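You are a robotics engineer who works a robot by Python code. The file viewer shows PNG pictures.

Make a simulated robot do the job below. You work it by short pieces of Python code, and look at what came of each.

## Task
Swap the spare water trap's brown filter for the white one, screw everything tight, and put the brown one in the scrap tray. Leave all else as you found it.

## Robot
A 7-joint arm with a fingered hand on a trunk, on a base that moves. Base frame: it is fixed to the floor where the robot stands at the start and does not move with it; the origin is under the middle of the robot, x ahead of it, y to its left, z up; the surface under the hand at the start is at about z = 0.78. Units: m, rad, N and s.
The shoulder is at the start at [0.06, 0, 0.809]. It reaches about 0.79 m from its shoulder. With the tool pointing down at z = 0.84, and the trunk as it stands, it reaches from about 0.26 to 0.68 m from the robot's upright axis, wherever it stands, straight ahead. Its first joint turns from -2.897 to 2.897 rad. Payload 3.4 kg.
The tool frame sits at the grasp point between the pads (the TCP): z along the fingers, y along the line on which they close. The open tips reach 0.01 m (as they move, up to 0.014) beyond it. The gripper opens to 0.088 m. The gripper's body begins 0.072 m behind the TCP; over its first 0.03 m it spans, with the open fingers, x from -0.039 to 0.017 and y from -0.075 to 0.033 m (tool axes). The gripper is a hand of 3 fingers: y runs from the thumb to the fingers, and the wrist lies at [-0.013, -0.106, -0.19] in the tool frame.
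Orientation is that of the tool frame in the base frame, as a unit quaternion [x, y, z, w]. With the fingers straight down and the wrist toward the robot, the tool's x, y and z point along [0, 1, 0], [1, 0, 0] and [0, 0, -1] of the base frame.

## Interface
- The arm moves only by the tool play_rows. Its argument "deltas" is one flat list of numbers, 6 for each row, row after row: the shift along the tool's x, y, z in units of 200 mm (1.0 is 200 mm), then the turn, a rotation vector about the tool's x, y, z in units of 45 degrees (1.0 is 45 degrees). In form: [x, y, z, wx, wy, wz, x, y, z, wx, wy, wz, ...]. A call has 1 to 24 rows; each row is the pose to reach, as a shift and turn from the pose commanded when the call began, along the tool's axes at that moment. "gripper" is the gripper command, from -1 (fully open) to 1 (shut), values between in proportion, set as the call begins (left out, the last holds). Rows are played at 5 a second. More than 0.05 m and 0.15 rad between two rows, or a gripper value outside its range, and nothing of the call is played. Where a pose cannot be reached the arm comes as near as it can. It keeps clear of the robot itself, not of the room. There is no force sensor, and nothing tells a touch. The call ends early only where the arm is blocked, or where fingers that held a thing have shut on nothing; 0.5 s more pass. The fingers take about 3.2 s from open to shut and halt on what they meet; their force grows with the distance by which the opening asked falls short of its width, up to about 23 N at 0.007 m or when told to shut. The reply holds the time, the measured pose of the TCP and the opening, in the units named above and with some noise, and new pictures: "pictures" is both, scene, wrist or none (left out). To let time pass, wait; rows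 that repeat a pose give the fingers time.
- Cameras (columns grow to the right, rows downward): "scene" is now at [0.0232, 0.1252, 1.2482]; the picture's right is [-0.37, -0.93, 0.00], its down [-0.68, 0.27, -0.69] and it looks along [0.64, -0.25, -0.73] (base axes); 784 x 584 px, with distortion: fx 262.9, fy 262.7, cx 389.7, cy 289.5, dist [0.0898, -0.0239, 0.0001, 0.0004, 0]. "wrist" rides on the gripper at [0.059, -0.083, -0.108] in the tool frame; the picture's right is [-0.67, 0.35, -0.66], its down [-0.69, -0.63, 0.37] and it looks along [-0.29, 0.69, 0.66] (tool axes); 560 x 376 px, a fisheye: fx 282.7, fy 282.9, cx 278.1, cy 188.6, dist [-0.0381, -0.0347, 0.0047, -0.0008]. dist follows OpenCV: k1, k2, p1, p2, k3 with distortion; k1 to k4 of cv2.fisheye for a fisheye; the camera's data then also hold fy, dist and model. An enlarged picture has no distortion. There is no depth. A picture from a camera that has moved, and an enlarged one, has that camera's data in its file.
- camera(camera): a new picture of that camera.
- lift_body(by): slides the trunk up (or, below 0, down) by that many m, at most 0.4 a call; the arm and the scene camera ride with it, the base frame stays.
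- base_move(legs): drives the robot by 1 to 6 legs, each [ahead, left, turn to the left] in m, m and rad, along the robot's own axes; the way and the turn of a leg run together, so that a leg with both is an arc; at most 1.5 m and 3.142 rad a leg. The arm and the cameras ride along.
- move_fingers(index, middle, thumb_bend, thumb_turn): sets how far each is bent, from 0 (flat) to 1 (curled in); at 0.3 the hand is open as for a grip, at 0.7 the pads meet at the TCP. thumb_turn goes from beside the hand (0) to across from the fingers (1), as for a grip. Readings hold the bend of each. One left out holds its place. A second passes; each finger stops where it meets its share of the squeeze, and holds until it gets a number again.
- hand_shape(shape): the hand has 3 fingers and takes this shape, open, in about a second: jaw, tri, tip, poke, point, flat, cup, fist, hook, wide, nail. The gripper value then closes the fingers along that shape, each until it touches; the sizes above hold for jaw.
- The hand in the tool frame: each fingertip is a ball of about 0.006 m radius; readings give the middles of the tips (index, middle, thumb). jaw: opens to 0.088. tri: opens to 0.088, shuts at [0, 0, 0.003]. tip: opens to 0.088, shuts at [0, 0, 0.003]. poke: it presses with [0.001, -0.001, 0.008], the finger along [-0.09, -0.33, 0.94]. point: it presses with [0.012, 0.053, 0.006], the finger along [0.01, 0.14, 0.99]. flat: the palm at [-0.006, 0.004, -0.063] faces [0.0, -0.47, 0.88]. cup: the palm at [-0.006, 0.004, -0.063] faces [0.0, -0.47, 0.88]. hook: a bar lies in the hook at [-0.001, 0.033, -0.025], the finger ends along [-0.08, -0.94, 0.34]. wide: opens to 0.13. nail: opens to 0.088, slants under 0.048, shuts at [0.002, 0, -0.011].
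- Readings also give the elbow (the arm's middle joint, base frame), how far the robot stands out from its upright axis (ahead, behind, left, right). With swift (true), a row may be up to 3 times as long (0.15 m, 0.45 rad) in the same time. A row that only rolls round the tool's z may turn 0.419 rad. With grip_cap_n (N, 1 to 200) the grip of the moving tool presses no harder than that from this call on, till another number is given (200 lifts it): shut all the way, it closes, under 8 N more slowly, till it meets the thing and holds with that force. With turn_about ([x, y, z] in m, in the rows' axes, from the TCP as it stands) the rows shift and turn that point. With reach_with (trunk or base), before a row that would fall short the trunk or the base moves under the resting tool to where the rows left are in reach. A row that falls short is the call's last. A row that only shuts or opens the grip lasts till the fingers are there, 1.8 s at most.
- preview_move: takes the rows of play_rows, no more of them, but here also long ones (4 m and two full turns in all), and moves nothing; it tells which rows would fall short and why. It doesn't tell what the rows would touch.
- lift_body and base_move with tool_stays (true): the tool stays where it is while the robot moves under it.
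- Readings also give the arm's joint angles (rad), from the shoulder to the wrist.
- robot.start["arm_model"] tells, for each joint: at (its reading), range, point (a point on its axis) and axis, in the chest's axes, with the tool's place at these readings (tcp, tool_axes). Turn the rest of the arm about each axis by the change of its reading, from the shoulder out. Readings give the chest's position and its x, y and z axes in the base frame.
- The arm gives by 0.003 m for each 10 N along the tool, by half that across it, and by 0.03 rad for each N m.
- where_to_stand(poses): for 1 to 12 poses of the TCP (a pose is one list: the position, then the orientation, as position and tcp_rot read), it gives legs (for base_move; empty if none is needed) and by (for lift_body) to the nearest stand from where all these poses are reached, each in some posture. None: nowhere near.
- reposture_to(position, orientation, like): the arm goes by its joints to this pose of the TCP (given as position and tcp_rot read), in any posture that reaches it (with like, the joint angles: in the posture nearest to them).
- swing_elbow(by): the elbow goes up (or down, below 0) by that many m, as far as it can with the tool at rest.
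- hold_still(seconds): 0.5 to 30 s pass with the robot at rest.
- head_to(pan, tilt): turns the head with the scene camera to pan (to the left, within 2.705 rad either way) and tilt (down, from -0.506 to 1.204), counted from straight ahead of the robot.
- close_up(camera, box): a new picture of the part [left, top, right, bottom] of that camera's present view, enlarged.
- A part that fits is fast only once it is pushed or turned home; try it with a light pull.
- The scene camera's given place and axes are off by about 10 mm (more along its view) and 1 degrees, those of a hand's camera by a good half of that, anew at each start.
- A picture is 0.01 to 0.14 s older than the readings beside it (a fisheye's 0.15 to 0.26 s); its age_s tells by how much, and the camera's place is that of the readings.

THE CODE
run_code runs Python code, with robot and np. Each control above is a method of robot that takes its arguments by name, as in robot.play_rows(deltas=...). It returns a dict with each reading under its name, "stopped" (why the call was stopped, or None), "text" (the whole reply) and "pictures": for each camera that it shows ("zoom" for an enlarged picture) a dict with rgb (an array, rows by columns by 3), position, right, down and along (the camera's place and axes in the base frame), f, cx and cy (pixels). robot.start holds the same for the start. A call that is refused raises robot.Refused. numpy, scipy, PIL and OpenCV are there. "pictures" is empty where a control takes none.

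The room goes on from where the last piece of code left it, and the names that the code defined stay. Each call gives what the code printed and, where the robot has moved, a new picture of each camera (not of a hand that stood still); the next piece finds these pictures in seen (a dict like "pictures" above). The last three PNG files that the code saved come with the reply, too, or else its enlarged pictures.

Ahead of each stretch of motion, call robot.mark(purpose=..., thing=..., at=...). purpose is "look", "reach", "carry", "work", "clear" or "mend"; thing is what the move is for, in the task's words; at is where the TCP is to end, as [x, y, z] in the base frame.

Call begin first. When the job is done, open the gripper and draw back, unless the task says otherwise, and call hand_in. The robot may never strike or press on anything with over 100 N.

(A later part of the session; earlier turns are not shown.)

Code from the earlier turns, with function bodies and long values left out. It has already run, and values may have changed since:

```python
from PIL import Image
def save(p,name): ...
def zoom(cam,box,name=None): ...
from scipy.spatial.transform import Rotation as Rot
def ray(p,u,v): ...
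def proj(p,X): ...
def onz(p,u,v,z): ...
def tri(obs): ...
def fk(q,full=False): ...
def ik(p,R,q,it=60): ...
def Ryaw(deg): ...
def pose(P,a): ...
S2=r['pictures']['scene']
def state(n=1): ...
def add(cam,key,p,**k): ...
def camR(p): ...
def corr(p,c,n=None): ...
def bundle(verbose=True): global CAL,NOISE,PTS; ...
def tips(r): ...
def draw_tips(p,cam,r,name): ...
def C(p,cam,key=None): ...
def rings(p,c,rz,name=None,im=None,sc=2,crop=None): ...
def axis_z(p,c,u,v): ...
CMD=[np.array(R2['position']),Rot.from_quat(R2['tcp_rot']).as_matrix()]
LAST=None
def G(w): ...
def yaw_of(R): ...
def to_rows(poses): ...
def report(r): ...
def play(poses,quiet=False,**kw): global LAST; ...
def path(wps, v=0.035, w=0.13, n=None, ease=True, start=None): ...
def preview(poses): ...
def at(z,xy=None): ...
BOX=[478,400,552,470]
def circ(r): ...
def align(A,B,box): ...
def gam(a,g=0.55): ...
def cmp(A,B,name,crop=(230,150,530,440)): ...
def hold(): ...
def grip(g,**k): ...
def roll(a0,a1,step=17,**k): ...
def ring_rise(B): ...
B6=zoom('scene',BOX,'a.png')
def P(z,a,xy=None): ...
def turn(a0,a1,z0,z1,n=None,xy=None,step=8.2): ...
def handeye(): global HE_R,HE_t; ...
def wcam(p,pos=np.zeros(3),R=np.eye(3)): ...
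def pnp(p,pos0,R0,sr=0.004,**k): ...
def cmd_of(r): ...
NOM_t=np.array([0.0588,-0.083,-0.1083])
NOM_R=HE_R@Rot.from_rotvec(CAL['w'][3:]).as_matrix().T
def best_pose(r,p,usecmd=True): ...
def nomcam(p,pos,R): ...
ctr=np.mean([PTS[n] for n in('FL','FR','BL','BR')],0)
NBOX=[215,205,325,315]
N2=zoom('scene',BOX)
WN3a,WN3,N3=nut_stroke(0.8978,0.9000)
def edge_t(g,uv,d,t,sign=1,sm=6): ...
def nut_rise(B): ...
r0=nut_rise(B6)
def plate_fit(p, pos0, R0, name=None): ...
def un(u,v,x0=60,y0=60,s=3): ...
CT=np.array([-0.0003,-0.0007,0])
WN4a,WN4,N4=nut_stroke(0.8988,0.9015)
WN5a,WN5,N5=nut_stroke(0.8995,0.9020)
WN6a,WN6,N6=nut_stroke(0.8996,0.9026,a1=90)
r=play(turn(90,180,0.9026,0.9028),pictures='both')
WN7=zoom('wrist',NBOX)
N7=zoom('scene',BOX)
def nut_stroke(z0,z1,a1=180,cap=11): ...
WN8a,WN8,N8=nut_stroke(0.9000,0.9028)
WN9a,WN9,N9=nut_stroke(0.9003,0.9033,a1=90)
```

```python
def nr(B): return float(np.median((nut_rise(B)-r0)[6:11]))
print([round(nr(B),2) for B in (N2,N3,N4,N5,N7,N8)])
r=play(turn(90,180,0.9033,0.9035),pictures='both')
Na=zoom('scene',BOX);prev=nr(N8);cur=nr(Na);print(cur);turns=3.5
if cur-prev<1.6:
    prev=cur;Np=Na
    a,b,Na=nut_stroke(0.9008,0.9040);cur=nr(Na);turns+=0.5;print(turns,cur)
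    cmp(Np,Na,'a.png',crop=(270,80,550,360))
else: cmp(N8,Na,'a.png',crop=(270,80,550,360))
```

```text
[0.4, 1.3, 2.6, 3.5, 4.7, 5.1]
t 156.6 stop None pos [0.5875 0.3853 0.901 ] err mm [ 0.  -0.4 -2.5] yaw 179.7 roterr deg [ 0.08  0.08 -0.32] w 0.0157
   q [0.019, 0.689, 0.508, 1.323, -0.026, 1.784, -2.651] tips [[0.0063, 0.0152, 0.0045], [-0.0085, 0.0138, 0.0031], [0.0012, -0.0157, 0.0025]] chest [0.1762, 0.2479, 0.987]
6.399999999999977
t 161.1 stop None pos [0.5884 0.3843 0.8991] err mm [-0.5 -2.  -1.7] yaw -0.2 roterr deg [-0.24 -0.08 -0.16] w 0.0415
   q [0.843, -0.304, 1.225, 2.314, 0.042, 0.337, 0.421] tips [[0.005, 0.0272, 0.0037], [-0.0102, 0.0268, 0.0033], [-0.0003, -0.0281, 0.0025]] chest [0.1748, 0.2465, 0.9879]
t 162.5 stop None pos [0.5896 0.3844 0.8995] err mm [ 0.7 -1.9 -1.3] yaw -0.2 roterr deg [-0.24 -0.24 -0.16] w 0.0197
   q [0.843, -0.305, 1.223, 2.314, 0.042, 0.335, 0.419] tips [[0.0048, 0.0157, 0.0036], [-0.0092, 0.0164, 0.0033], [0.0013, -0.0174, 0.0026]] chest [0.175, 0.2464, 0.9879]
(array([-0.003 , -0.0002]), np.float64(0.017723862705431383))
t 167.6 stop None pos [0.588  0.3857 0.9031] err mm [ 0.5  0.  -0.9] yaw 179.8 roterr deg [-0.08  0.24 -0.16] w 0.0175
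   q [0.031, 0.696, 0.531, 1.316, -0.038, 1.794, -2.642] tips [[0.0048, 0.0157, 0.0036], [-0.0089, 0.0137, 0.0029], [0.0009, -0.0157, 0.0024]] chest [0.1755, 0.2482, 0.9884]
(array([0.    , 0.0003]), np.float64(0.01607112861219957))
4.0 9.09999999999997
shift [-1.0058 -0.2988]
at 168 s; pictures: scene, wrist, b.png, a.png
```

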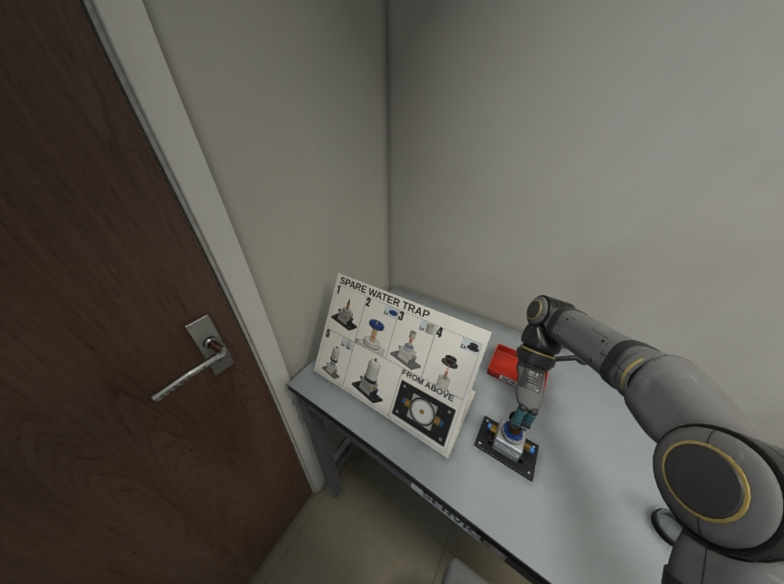

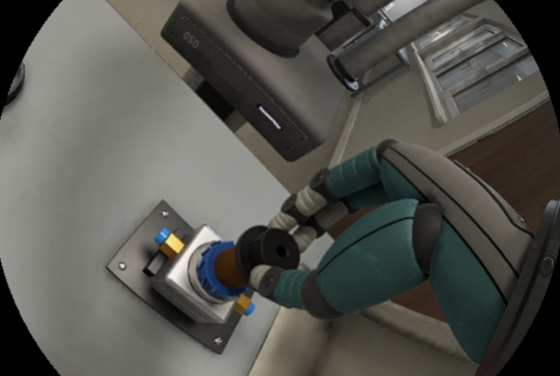

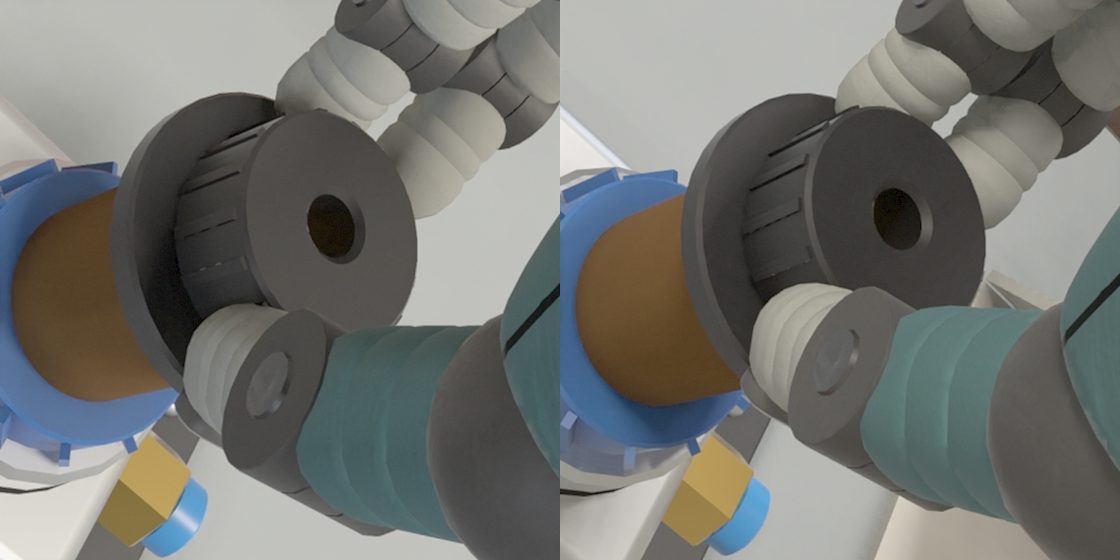

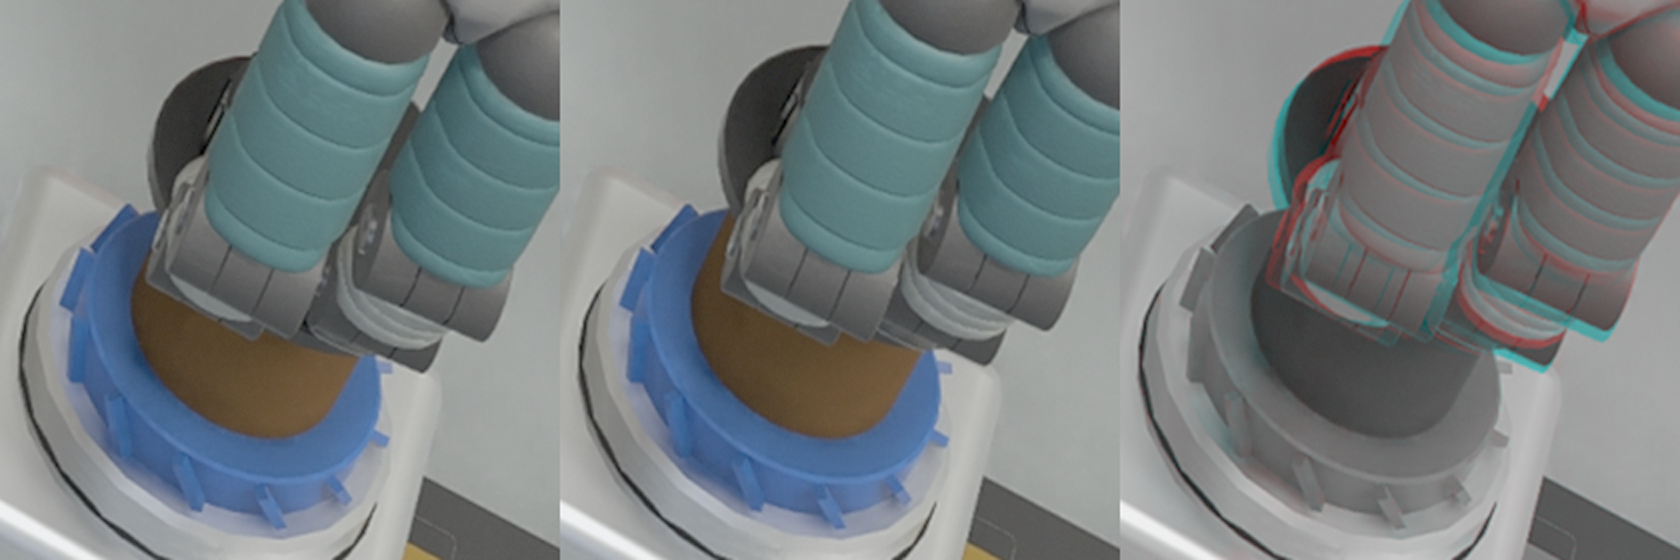

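```python
WNfree=b;Rfree=LAST;Nfree=Na
NUTXY=np.array([0.60,0.245])
robot.mark(purpose='carry',thing="black filter nut",at=list(at(0.794,NUTXY)))
r=play([P(z,180) for z in (0.906,0.909,0.913,0.918,0.923)],pictures='both')
WNup=zoom('wrist',NBOX);Image.fromarray(gam(np.hstack([WNfree['rgb'],WNup['rgb']]))).save('b.png')
Nup=zoom('scene',BOX,'a.png')
```

```text
t 169.2 stop None pos [0.5876 0.385  0.9223] err mm [ 0.1 -0.7 -0.7] yaw 179.7 roterr deg [ 0.    0.16 -0.32] w 0.0182
   q [0.033, 0.672, 0.538, 1.288, -0.028, 1.843, -2.634] tips [[0.0048, 0.0157, 0.0036], [-0.0089, 0.0137, 0.0029], [0.0009, -0.0157, 0.0024]] chest [0.1755, 0.2481, 0.9883]
at 169 s; pictures: scene, wrist, b.png, a.png
```

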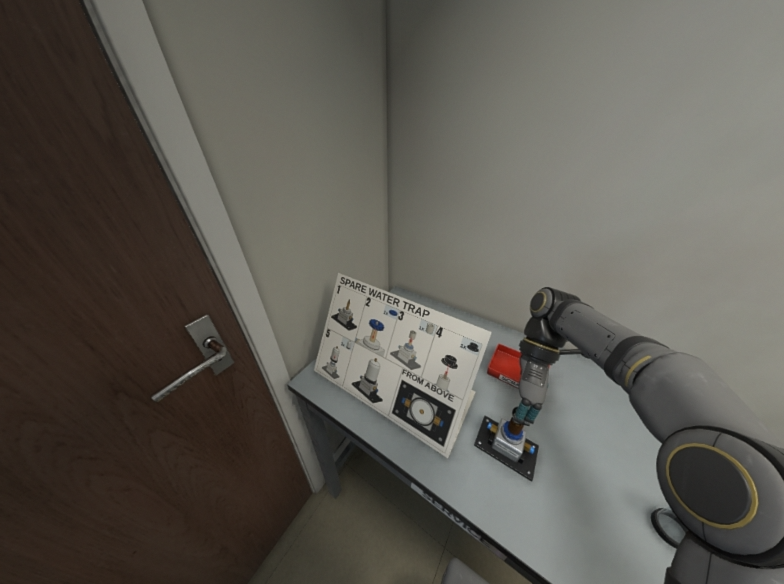

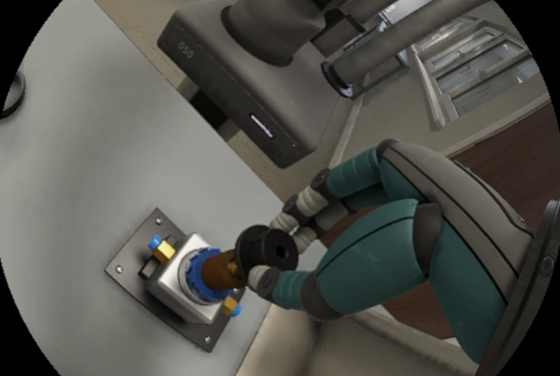

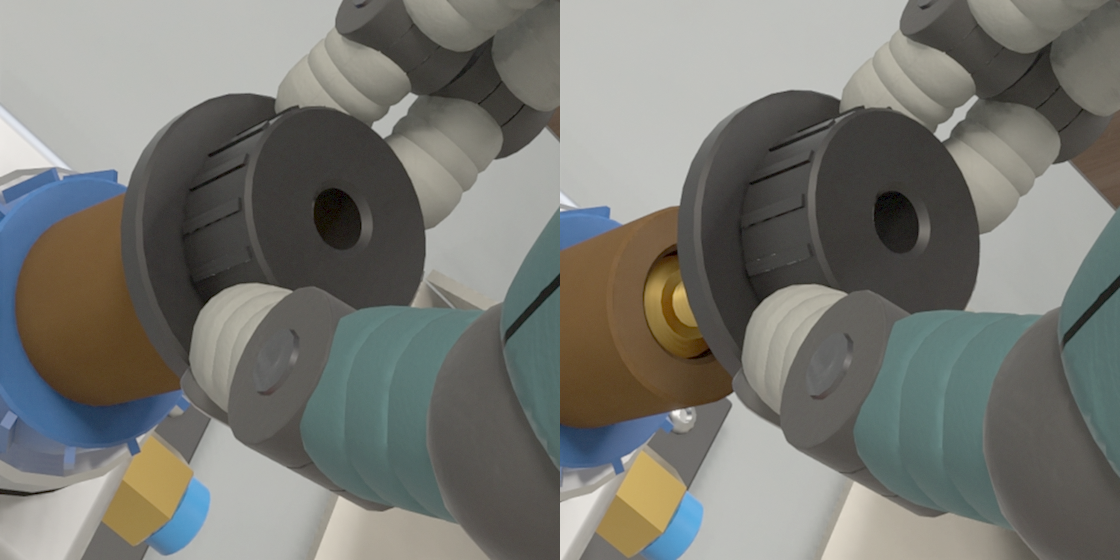

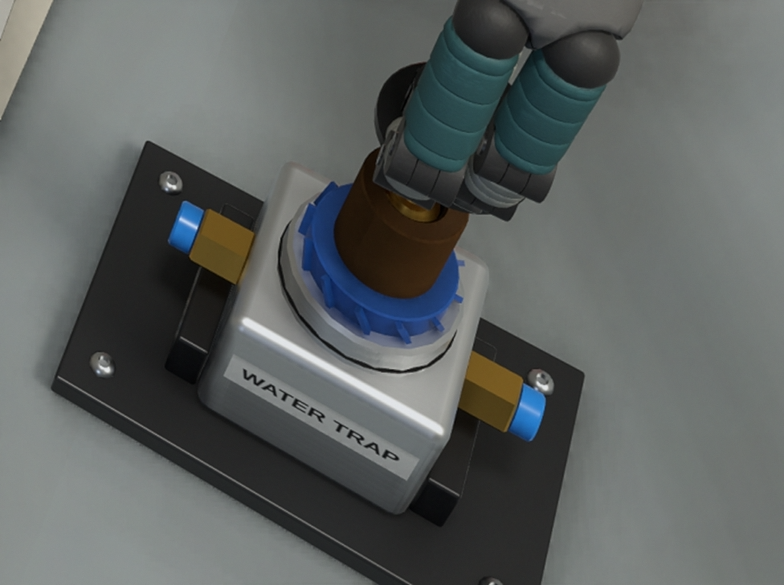

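```python
NUTXY=np.array([0.60,0.255])
robot.mark(purpose='carry',thing="black filter nut",at=list(at(0.794,NUTXY)))
ps=path([P(0.925,150,[0.592,0.33]),P(0.885,110,[0.599,0.265]),P(0.83,90,NUTXY)],w=0.13)
ps+=[P(z,90,NUTXY) for z in (0.816,0.805,0.799)]
preview(ps)
r=play(ps,pictures='both')
WNt=zoom('wrist',NBOX);Image.fromarray(gam(np.hstack([WNup['rgb'],WNt['rgb']]))).save('b.png')
B7=zoom('scene',BOX,'a.png');R15=LAST
```

```text
every row is in reach
fingertips at the last pose, as now bent (base frame): [[0.594, 0.27, 0.795], [0.608, 0.269, 0.796], [0.598, 0.239, 0.797]]
t 173.2 stop None pos [0.5992 0.2557 0.7983] err mm [-0.5  0.  -0.7] yaw 90.0 roterr deg [0.   0.11 0.  ] w 0.0174
   q [0.496, 0.534, 0.283, 1.901, 0.59, 0.986, -2.206] tips [[0.0061, 0.0147, 0.0044], [-0.0089, 0.0137, 0.0029], [0.0009, -0.0157, 0.0024]] chest [0.1753, 0.2477, 0.9883]
at 173 s; pictures: scene, wrist, b.png, a.png
```

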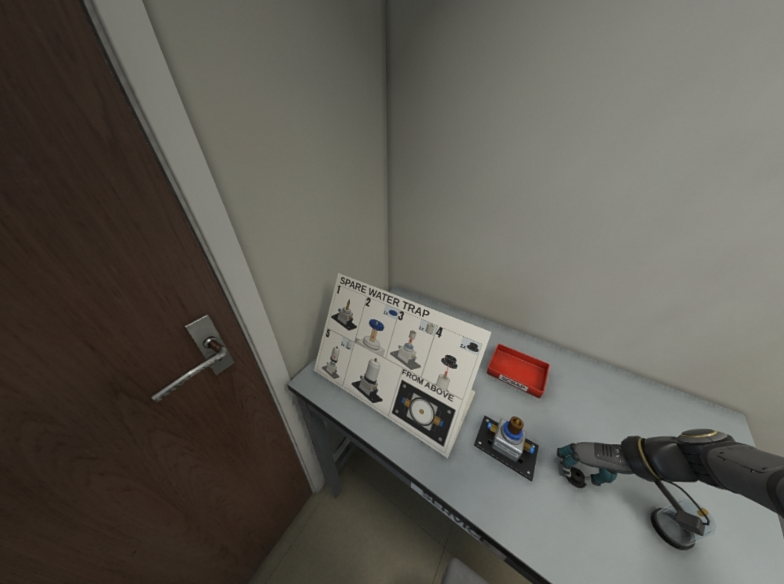

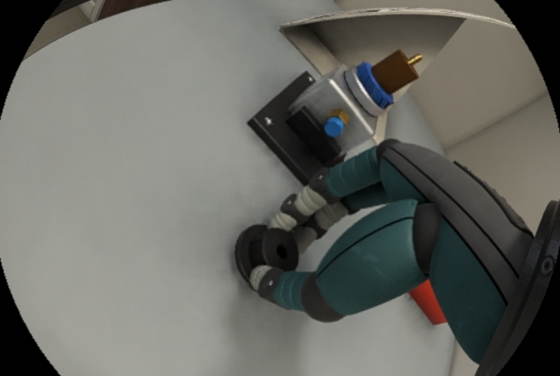

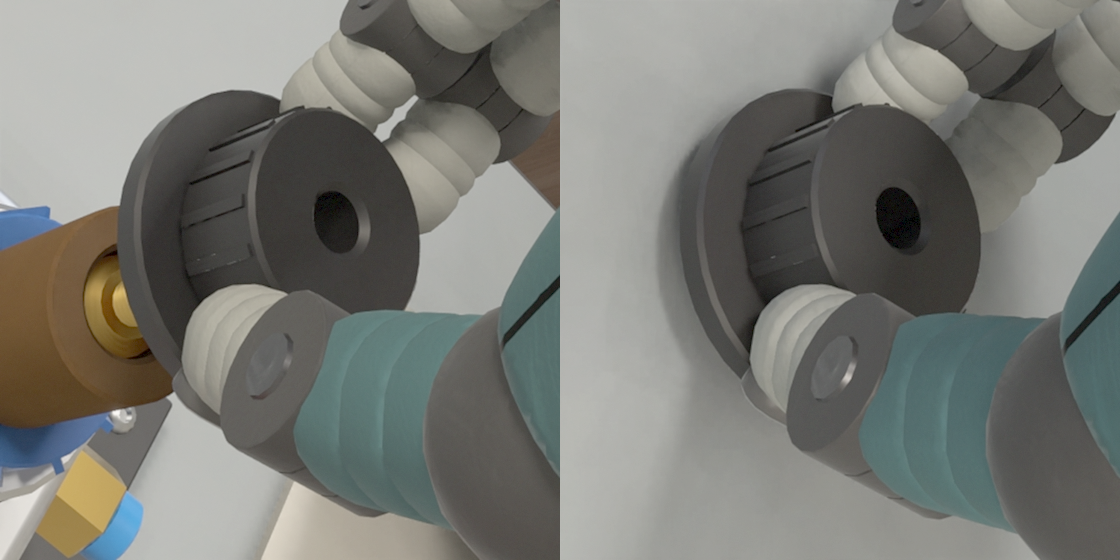

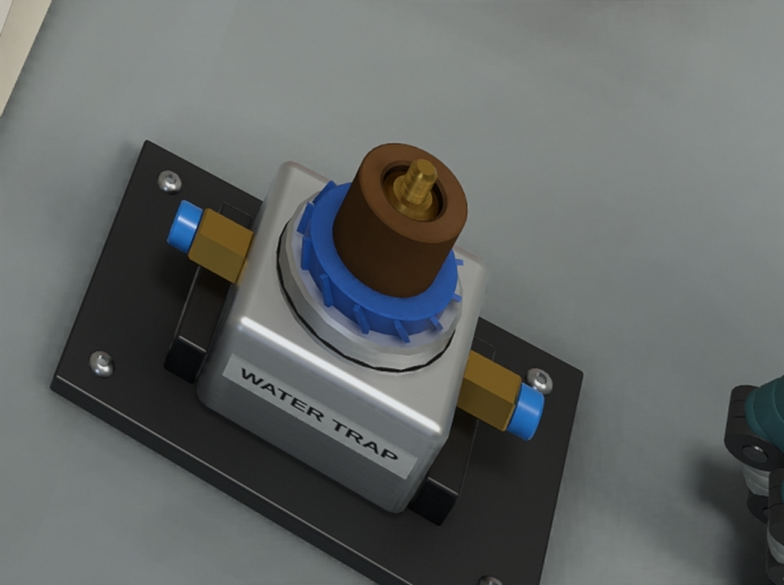

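```python
WS3=zoom('wrist',[245,40,435,190],'a.png');WS4=zoom('wrist',[345,35,435,125],'c.png')
r=play([P(z,90,NUTXY) for z in (0.7965,0.7945,0.7935)])
a=zoom('wrist',NBOX)
robot.mark(purpose='clear',thing="black filter nut",at=list(at(0.82,NUTXY)))
r=grip(G(0.044),pictures='both');R16=LAST
WNset=zoom('wrist',NBOX);Image.fromarray(gam(np.hstack([a['rgb'],WNset['rgb']]))).save('b.png')
```

```text
t 174.0 stop None pos [0.5996 0.2549 0.7945] err mm [-0.1 -0.8  1. ] yaw 90.0 roterr deg [0. 0. 0.] w 0.0175
   q [0.496, 0.543, 0.283, 1.901, 0.592, 0.977, -2.213] tips [[0.0061, 0.0147, 0.0044], [-0.0089, 0.0137, 0.0029], [0.0009, -0.0157, 0.0024]] chest [0.1753, 0.2477, 0.9884]
t 175.4 stop None pos [0.6001 0.253  0.7931] err mm [ 0.4 -2.7 -0.4] yaw 90.0 roterr deg [0. 0. 0.] w 0.0437
   q [0.496, 0.546, 0.283, 1.901, 0.59, 0.976, -2.213] tips [[0.0055, 0.0286, 0.0021], [-0.0095, 0.0282, 0.0031], [0.0009, -0.0293, 0.0022]] chest [0.1754, 0.2477, 0.9883]
at 175 s; pictures: scene, wrist, a.png, c.png, b.png
```

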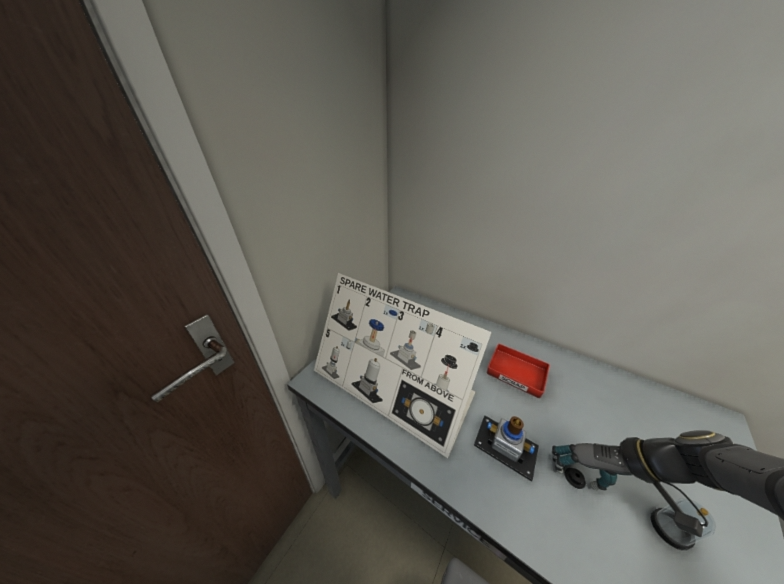

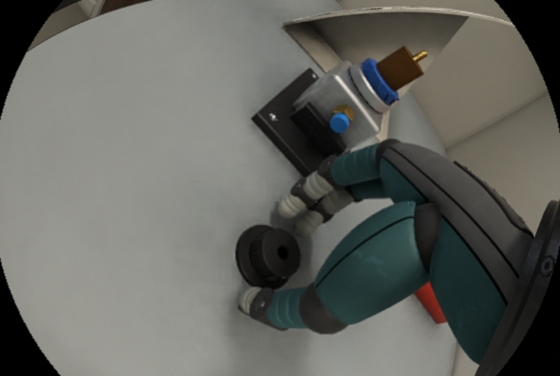

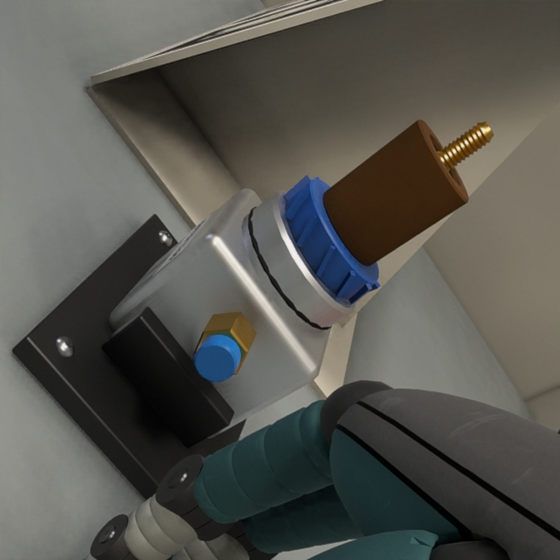

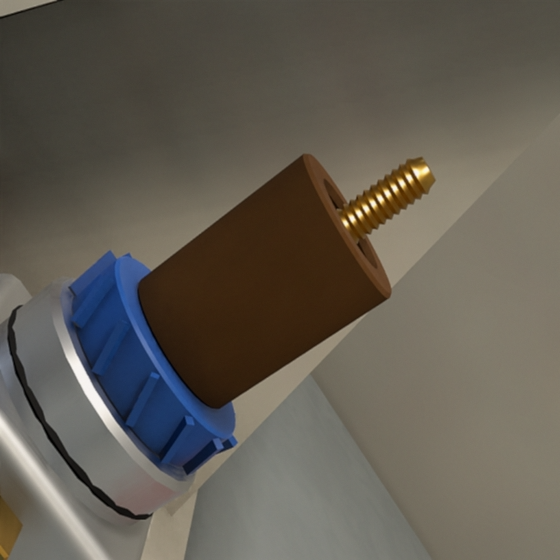

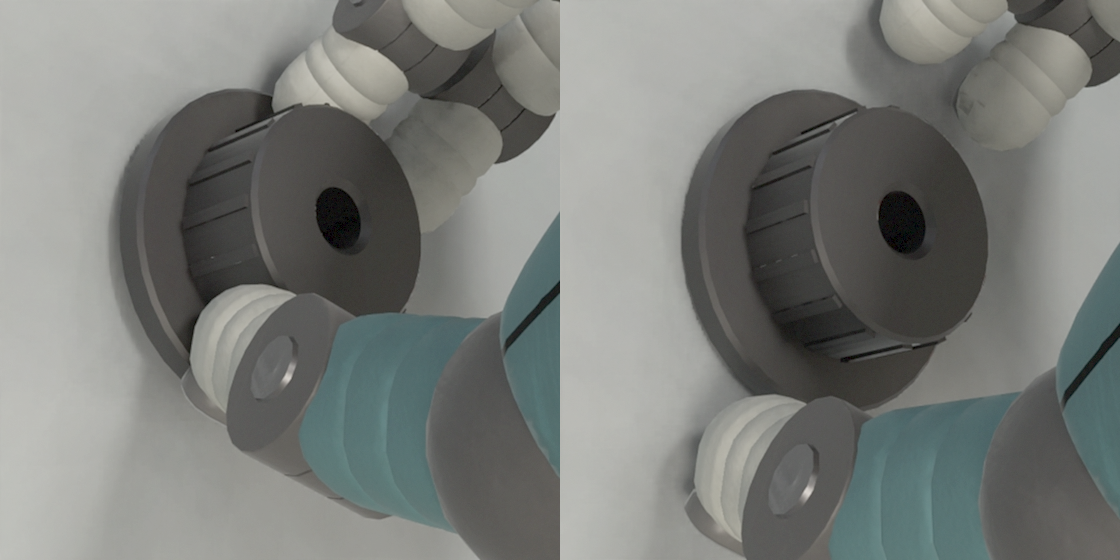

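```python
pb=best_pose(R15,WS3)
add('w','w15',nomcam(WS3,*pb),FR=(65,347),FL=(166,238),cFR=(25,339),cFL=(157,214),stem=(488,130))
add('s','s15',B7,FL=(101,364),BL=(169,181),BR=(540,381),cFL=(55,375),cBL=(147,140),cBR=(583,373),stem=(424,167))
bundle(False);print(PTS['stem'],PTS['white'],PTS['nut'],CAL)
HE_t=NOM_t+NOM_R@CAL['w'][:3];HE_R=NOM_R@Rot.from_rotvec(CAL['w'][3:]).as_matrix()
ctr=np.mean([PTS[n] for n in('FL','FR','BL','BR')],0);print(ctr)
Zt=zoom('scene',[470,330,570,405],'a.png')
print([onz(C(S2,'s','s2'),u,v,0.805) for u,v in [(499,345),(550,365),(542,394),(487,371)]])
robot.mark(purpose='reach',thing="brown filter",at=list(at(0.876)))
ps=[P(z,90,NUTXY) for z in (0.801,0.818)]
ps+=path([P(0.875,82,[0.598,0.275]),P(0.925,68,[0.591,0.345]),P(0.926,62,[0.5885,0.378]),P(0.912,60)],start=ps[-1],ease=False,v=0.028)
ps+=[P(z,60) for z in (0.898,0.886,0.879,0.876)]
r=play(ps)
r=grip(1.0,grip_cap_n=8,pictures='both');print(circ(r));R17=LAST
WF0=zoom('wrist',NBOX,'b.png')
```

```text
[0.5883 0.3861 0.8937] [ 0.8326 -0.0065  0.8075] [0.5882 0.3854 0.8991] {'s': array([0.0012, 0.0003, 0.0051, 0.0165, 0.0015, 0.0106]), 'w': array([-0.002 , -0.0054,  0.0082, -0.0049, -0.0088,  0.0035])}
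[0.5884 0.3857 0.789 ]
[array([0.8672, 0.4632, 0.805 ]), array([0.8646, 0.326 , 0.805 ]), array([0.7533, 0.3347, 0.805 ]), array([0.7506, 0.4701, 0.805 ])]
t 178.5 stop None pos [0.5889 0.3857 0.8755] err mm [ 0.6 -1.1 -0.5] yaw 59.9 roterr deg [-0.25 -0.05 -0.13] w 0.0444
   q [0.297, 0.099, 0.443, 2.197, 0.864, 0.607, -1.574] tips [[0.0053, 0.0285, 0.0029], [-0.0095, 0.0282, 0.0031], [-0.0006, -0.0291, 0.003]] chest [0.1752, 0.248, 0.9883]
t 180.4 stop None pos [0.589  0.3855 0.8756] err mm [ 0.7 -1.3 -0.4] yaw 59.9 roterr deg [-0.25 -0.05 -0.13] w 0.0164
   q [0.297, 0.099, 0.443, 2.197, 0.864, 0.607, -1.574] tips [[0.0052, 0.0147, 0.0046], [-0.0086, 0.0122, 0.0021], [0.0006, -0.0168, 0.0027]] chest [0.1752, 0.2479, 0.9883]
(array([ 0.0009, -0.0008]), np.float64(0.016048303723607167))
at 180 s; pictures: scene, wrist, a.png, b.png
```

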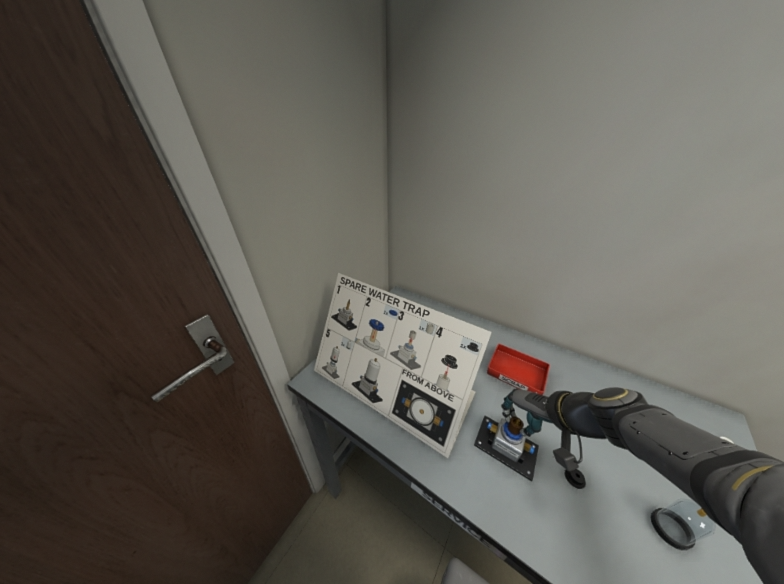

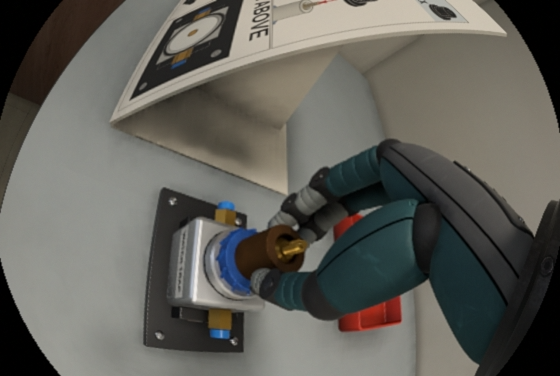

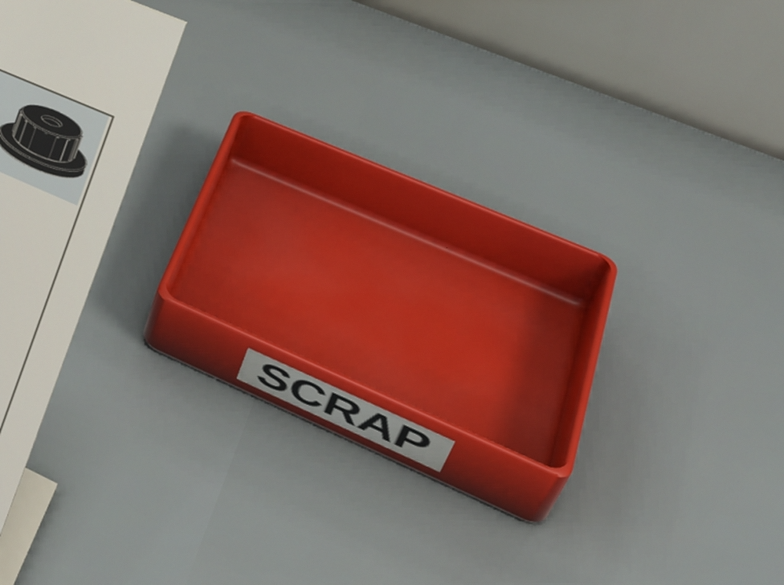

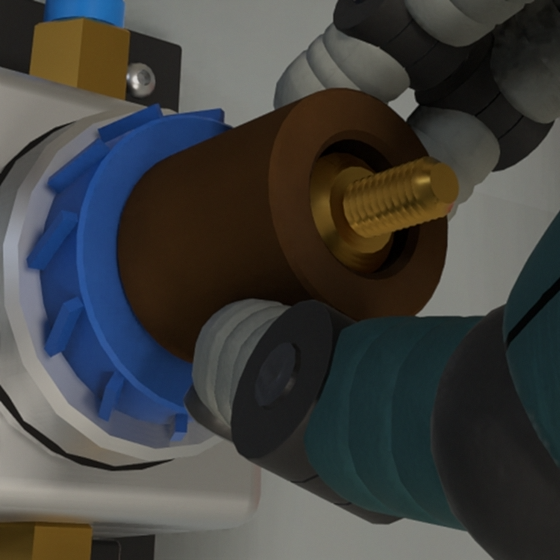

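```python
pz=C(Zt,'s');b1=onz(pz,146,345,0.7805);b2=onz(pz,541,523,0.7805);h=(axis_z(pz,b1,160,290),axis_z(pz,b2,570,474));print(b1,b2,h)
zt=np.mean([h[0][1],h[1][1]]);cs=np.array([onz(pz,u,v,zt) for u,v in [(238,112),(616,262),(570,474),(160,290)]]);print(cs,cs.mean(0))
print('floor',axis_z(pz,onz(pz,242,117,zt),230,160),axis_z(pz,onz(pz,609,264,zt),583,305))
TRAY=cs.mean(0)[:2]+[-0.005,-0.005]
robot.mark(purpose='carry',thing="brown filter",at=list(at(0.805,TRAY)))
r=play([P(z,60) for z in (0.879,0.885,0.893,0.902,0.912,0.923,0.934)],pictures='both')
WF1=zoom('wrist',[150,185,330,340],'b.png');R18=LAST
WF1n=zoom('wrist',NBOX)
F1=zoom('scene',BOX,'a.png')
```

```text
[0.7613 0.4689 0.7805] [0.7575 0.3326 0.7805] ((0.0014, 0.812), (0.0004, 0.8099))
[[0.8652 0.466  0.811 ]
 [0.8608 0.3288 0.811 ]
 [0.7565 0.3325 0.811 ]
 [0.7622 0.4703 0.811 ]] [0.8112 0.3994 0.811 ]
floor (0.0009, 0.7861) (0.0013, 0.7859)
t 182.3 stop None pos [0.5906 0.3879 0.9315] err mm [ 2.3  1.1 -2.5] yaw 59.9 roterr deg [-0.25 -0.05 -0.13] w 0.0173
   q [0.297, -0.024, 0.428, 2.119, 0.764, 0.77, -1.401] tips [[0.0057, 0.0138, 0.0028], [-0.0101, 0.0126, 0.0031], [-0.0014, -0.0179, 0.0015]] chest [0.1751, 0.248, 0.9883]
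at 182 s; pictures: scene, wrist, b.png, a.png
```

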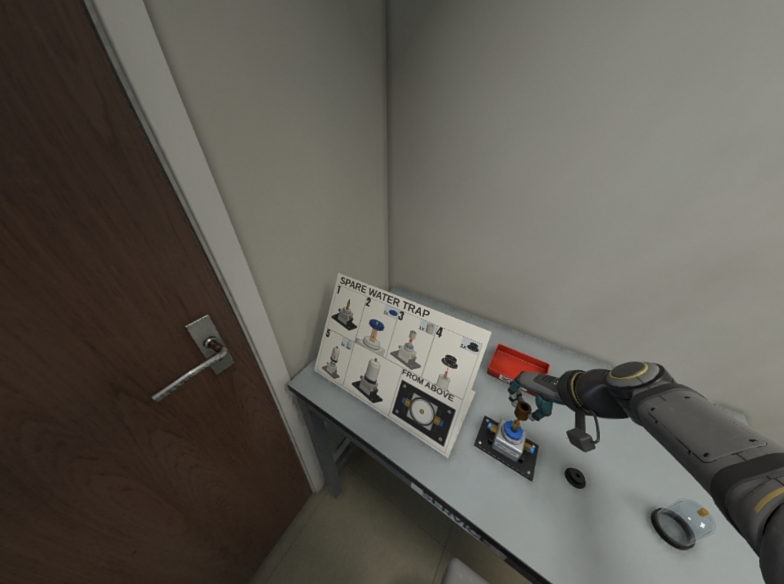

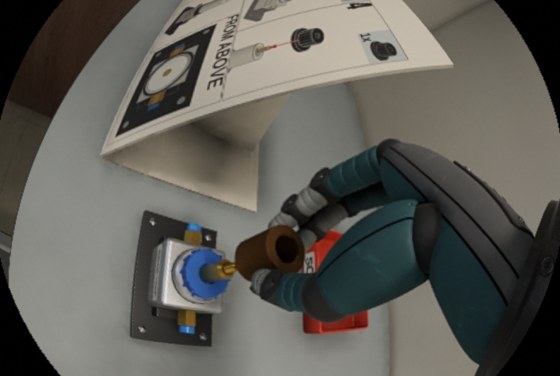

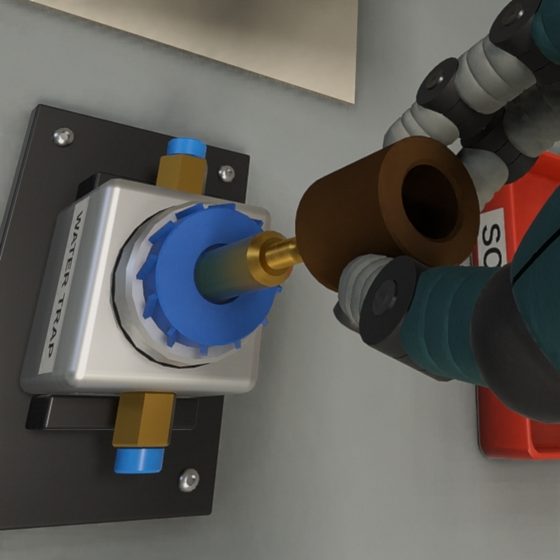

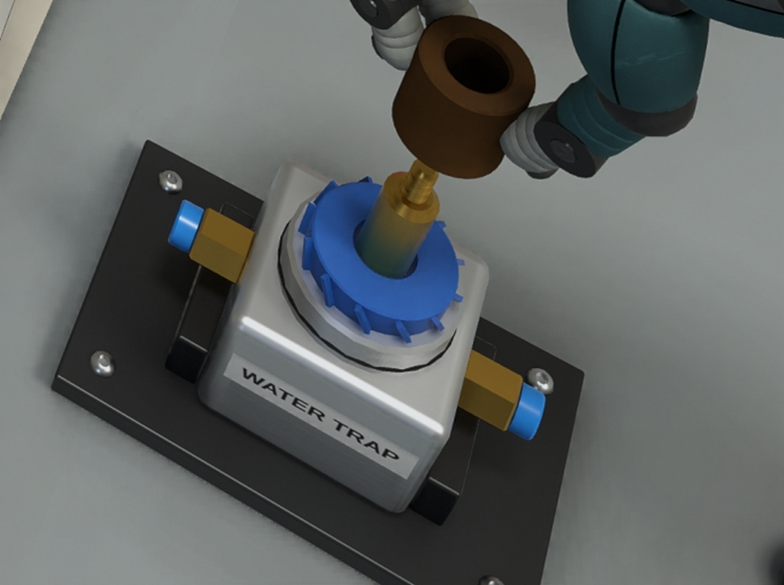

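```python
ps=path([P(0.94,56,[0.64,0.385]),P(0.90,43,[0.785,0.392]),P(0.85,40,TRAY)],v=0.035)
ps+=[P(z,40,TRAY) for z in (0.831,0.816,0.808,0.8048)]
preview(ps)
r=play(ps,pictures='both')
a=zoom('wrist',NBOX)
robot.mark(purpose='clear',thing="brown filter",at=list(at(0.86,TRAY)))
r=grip(G(0.046),pictures='both')
b=zoom('wrist',NBOX);Image.fromarray(gam(np.hstack([a['rgb'],b['rgb']]),0.8)).save('b.png')
WFtray=b
zoom('scene',[470,330,570,405],'a.png');
```

```text
every row is in reach
fingertips at the last pose, as now bent (base frame): [[0.814, 0.407, 0.801], [0.822, 0.394, 0.801], [0.794, 0.383, 0.802]]
t 185.3 stop None pos [0.8082 0.3948 0.8054] err mm [ 1.7 -0.3  0.6] yaw 39.9 roterr deg [-0.1   0.05 -0.05] w 0.0167
   q [0.021, 0.89, 0.255, 1.25, 0.33, 0.499, -0.86] tips [[0.0052, 0.0131, 0.0037], [-0.0101, 0.0126, 0.0031], [-0.0003, -0.0166, 0.004]] chest [0.1755, 0.2479, 0.9884]
t 186.7 stop None pos [0.8068 0.3943 0.8018] err mm [ 0.3 -0.8 -3. ] yaw 39.9 roterr deg [-0.01  0.26 -0.05] w 0.0445
   q [0.019, 0.894, 0.255, 1.25, 0.33, 0.497, -0.86] tips [[0.0057, 0.0293, 0.0042], [-0.0101, 0.0278, 0.0041], [0.0002, -0.0302, 0.003]] chest [0.1757, 0.248, 0.9883]
at 187 s; pictures: scene, wrist, b.png, a.png
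```

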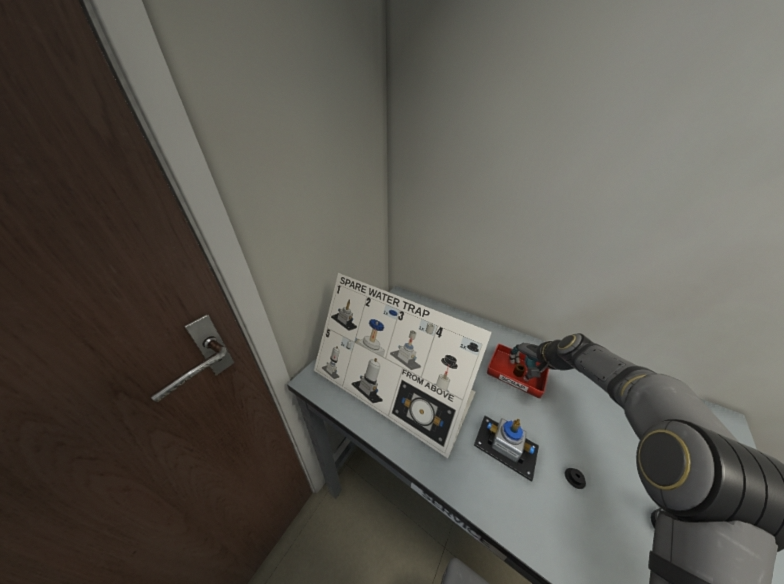

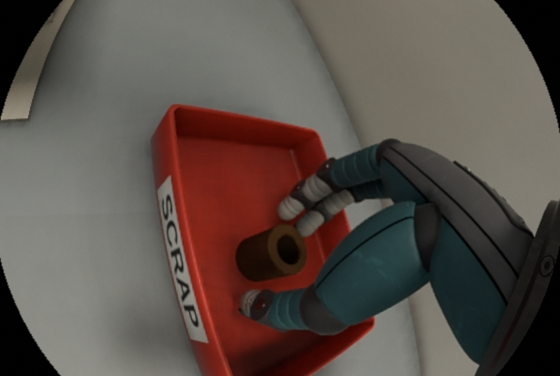

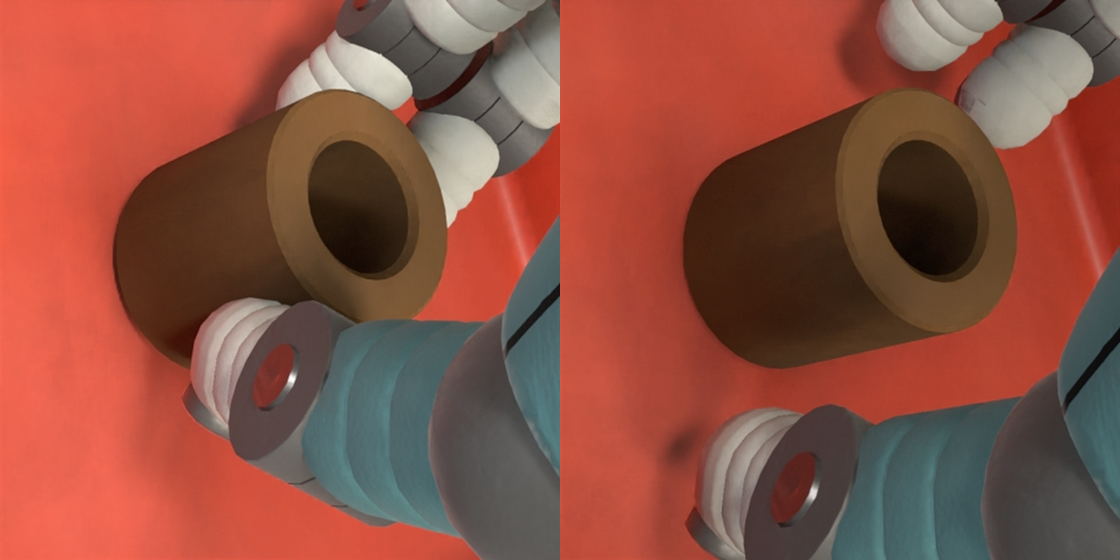

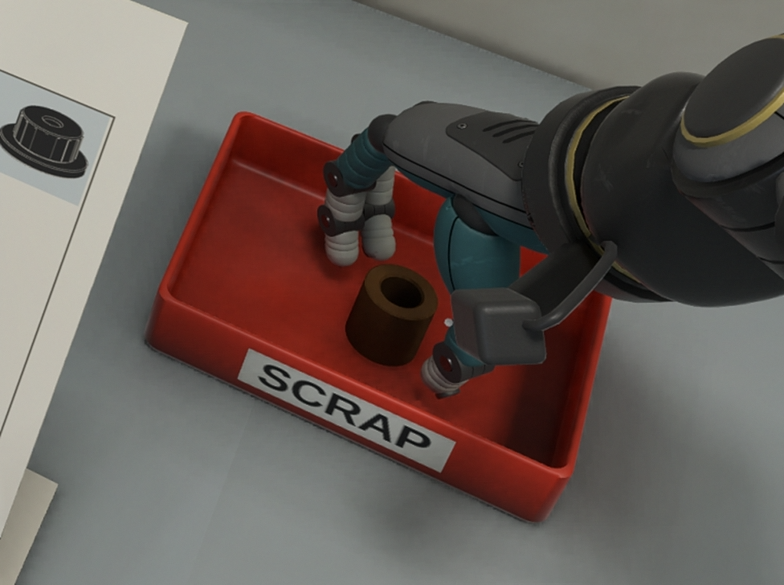

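```python
WXY=PTS['white'][:2].copy();AW=-22
up=[P(z,40,TRAY) for z in (0.812,0.83,0.85)]
ps=path([P(0.872,32,[0.806,0.35]),P(0.872,-15,[0.828,0.04]),P(0.85,AW,WXY)],start=up[-1],ease=False,v=0.04)+[P(z,AW,WXY) for z in (0.838,0.832)]
t=robot.preview_move(deltas=to_rows(up+ps+[P(0.801,AW,WXY)]))['text'];print(t)
if t.startswith('every'):
    robot.mark(purpose='reach',thing="white filter",at=list(at(0.801,WXY)))
    r=play(up+ps,pictures='both');R19=LAST
    WW0=zoom('wrist',[180,205,320,335],'b.png')
    print(proj(wcam(WW0,*best_pose(R19,WW0)),PTS['white']))
```

```text
every row is in reach
fingertips at the last pose, as now bent (base frame): [[0.861, -0.014, 0.796], [0.855, -0.027, 0.797], [0.805, 0.004, 0.797]]
t 191.0 stop None pos [ 0.8328 -0.007   0.8327] err mm [-0.6 -0.5  0.7] yaw -22.2 roterr deg [-0.16  0.03 -0.17] w 0.045
   q [0.323, 1.026, -0.225, 0.901, 0.335, 0.595, -0.209] tips [[0.0057, 0.0293, 0.0042], [-0.0101, 0.0278, 0.0041], [0.0002, -0.0302, 0.003]] chest [0.1755, 0.2462, 0.9873]
[[293.4739 215.3245]]
at 191 s; pictures: scene, wrist, b.png
```

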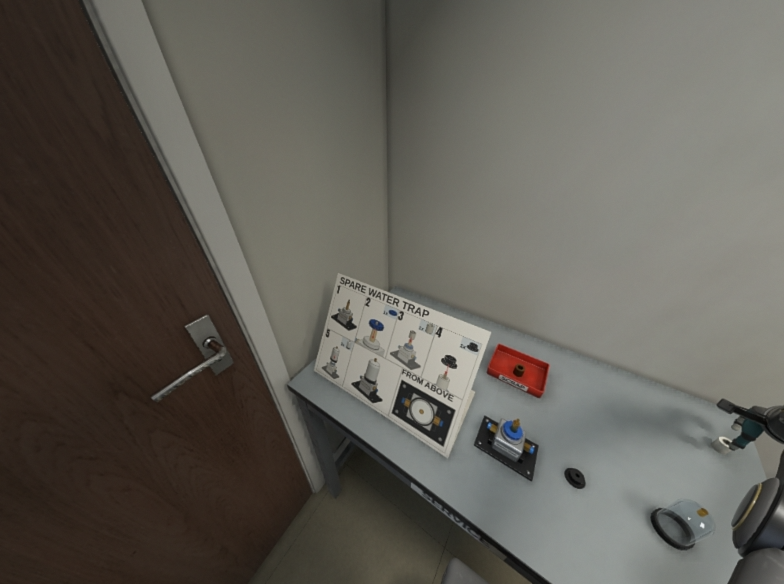

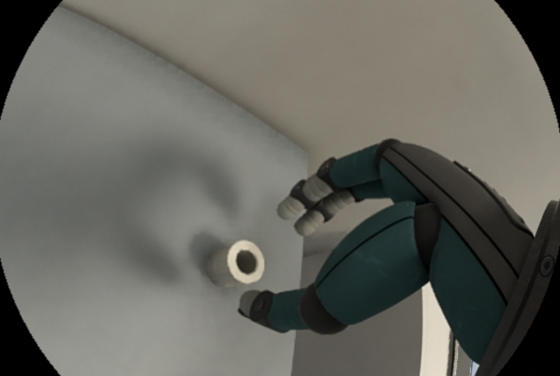

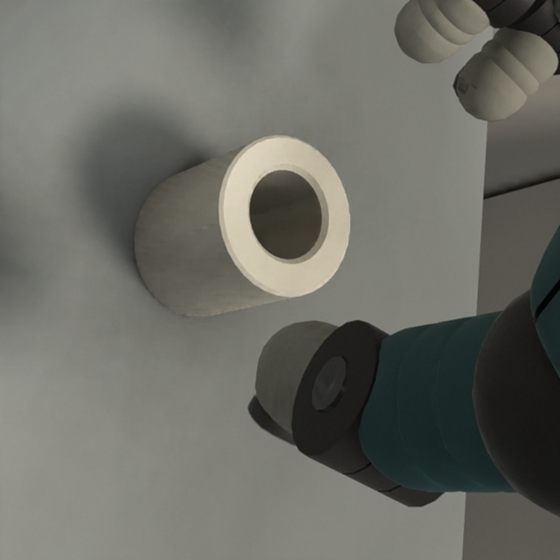

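```python
pc=wcam(WW0,*best_pose(R19,WW0));X=onz(pc,288,215,0.808);print(X)
WXY=0.7*X[:2]+0.3*WXY
r=play([P(z,AW,WXY) for z in (0.825,0.813,0.805,0.8015)])
r=grip(1.0,grip_cap_n=8,pictures='both');print(circ(r));R20=LAST
WW1=zoom('wrist',NBOX);Image.fromarray(np.hstack([WF1n['rgb'],WW1['rgb']])).save('b.png')
```

```text
[ 0.8322 -0.0051  0.808 ]
t 192.1 stop None pos [ 0.8316 -0.0071  0.8018] err mm [-1.5 -1.6  0.3] yaw -22.2 roterr deg [-0.16  0.03 -0.17] w 0.045
   q [0.326, 1.073, -0.209, 0.918, 0.342, 0.531, -0.222] tips [[0.0057, 0.0293, 0.0042], [-0.0101, 0.0278, 0.0041], [0.0002, -0.0302, 0.003]] chest [0.1755, 0.2461, 0.9873]
t 194.2 stop None pos [ 0.8315 -0.007   0.8016] err mm [-1.6 -1.5  0.1] yaw -22.2 roterr deg [-0.16  0.03 -0.17] w 0.017
   q [0.326, 1.073, -0.209, 0.918, 0.342, 0.529, -0.222] tips [[0.0061, 0.013, 0.0029], [-0.01, 0.0105, 0.0026], [0.0, -0.0189, 0.0022]] chest [0.1755, 0.2461, 0.9873]
(array([ 0.0002, -0.0024]), np.float64(0.016487415148330117))
at 194 s; pictures: scene, wrist, b.png
```

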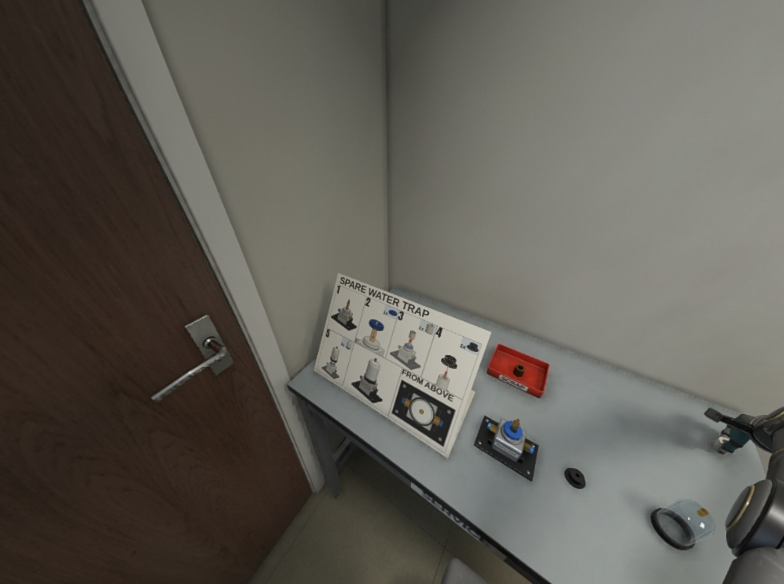

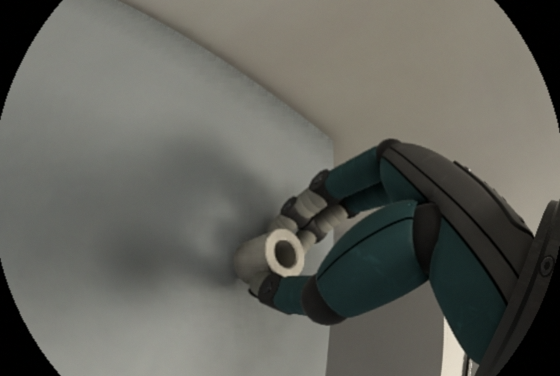

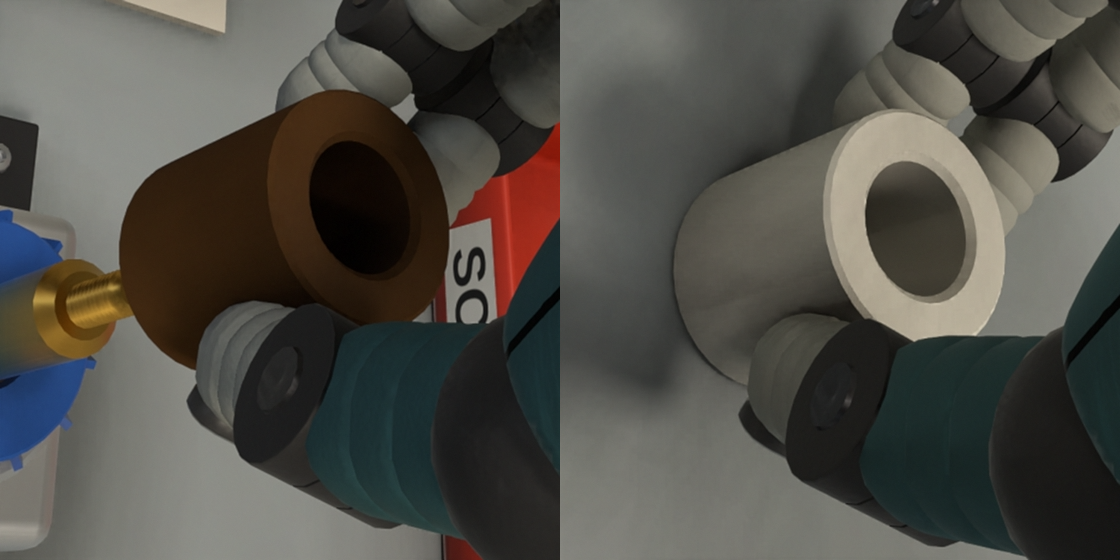

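```python
print(onz(wcam(WF1n),363,206,-0.0075),onz(wcam(WW1),360,227,-0.0068))
CT0=CT.copy();CT=onz(wcam(WW1),360,227,-0.0068)*[1,1,0];print(CT)
robot.mark(purpose='carry',thing="white filter",at=list(at(0.876)))
c0=CMD[0].copy()
up=[(c0+[0,0,dz],CMD[1].copy()) for dz in (0.006,0.02)]
ps=path([P(0.875,-12,[0.81,0.03]),P(0.935,25,[0.70,0.21]),P(0.945,55,[0.605,0.36]),P(0.935,60)],start=up[-1],ease=False,v=0.038)+[P(z,60) for z in (0.926,0.921)]
preview(up+ps)
r=play(up+ps,pictures='both');R21=LAST
WW2=zoom('wrist',[150,185,330,340]);WW2n=zoom('wrist',NBOX)
Image.fromarray(np.hstack([WW2['rgb'],WW2n['rgb']])).save('b.png')
F2=zoom('scene',BOX,'a.png')
```

```text
[ 0.0015 -0.0006 -0.0075] [ 0.0005 -0.0023 -0.0068]
[ 0.0005 -0.0023 -0.    ]
every row is in reach
fingertips at the last pose, as now bent (base frame): [[0.591, 0.402, 0.918], [0.604, 0.392, 0.918], [0.58, 0.371, 0.919]]
t 199.1 stop None pos [0.5899 0.3876 0.9211] err mm [ 0.2 -0.1  0.1] yaw 59.5 roterr deg [ 0.03  0.11 -0.49] w 0.0167
   q [0.281, 0.003, 0.417, 2.129, 0.778, 0.742, -1.424] tips [[0.0061, 0.013, 0.0029], [-0.008, 0.0108, 0.0028], [0.0002, -0.0188, 0.0028]] chest [0.1759, 0.2468, 0.987]
at 199 s; pictures: scene, wrist, b.png, a.png
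```

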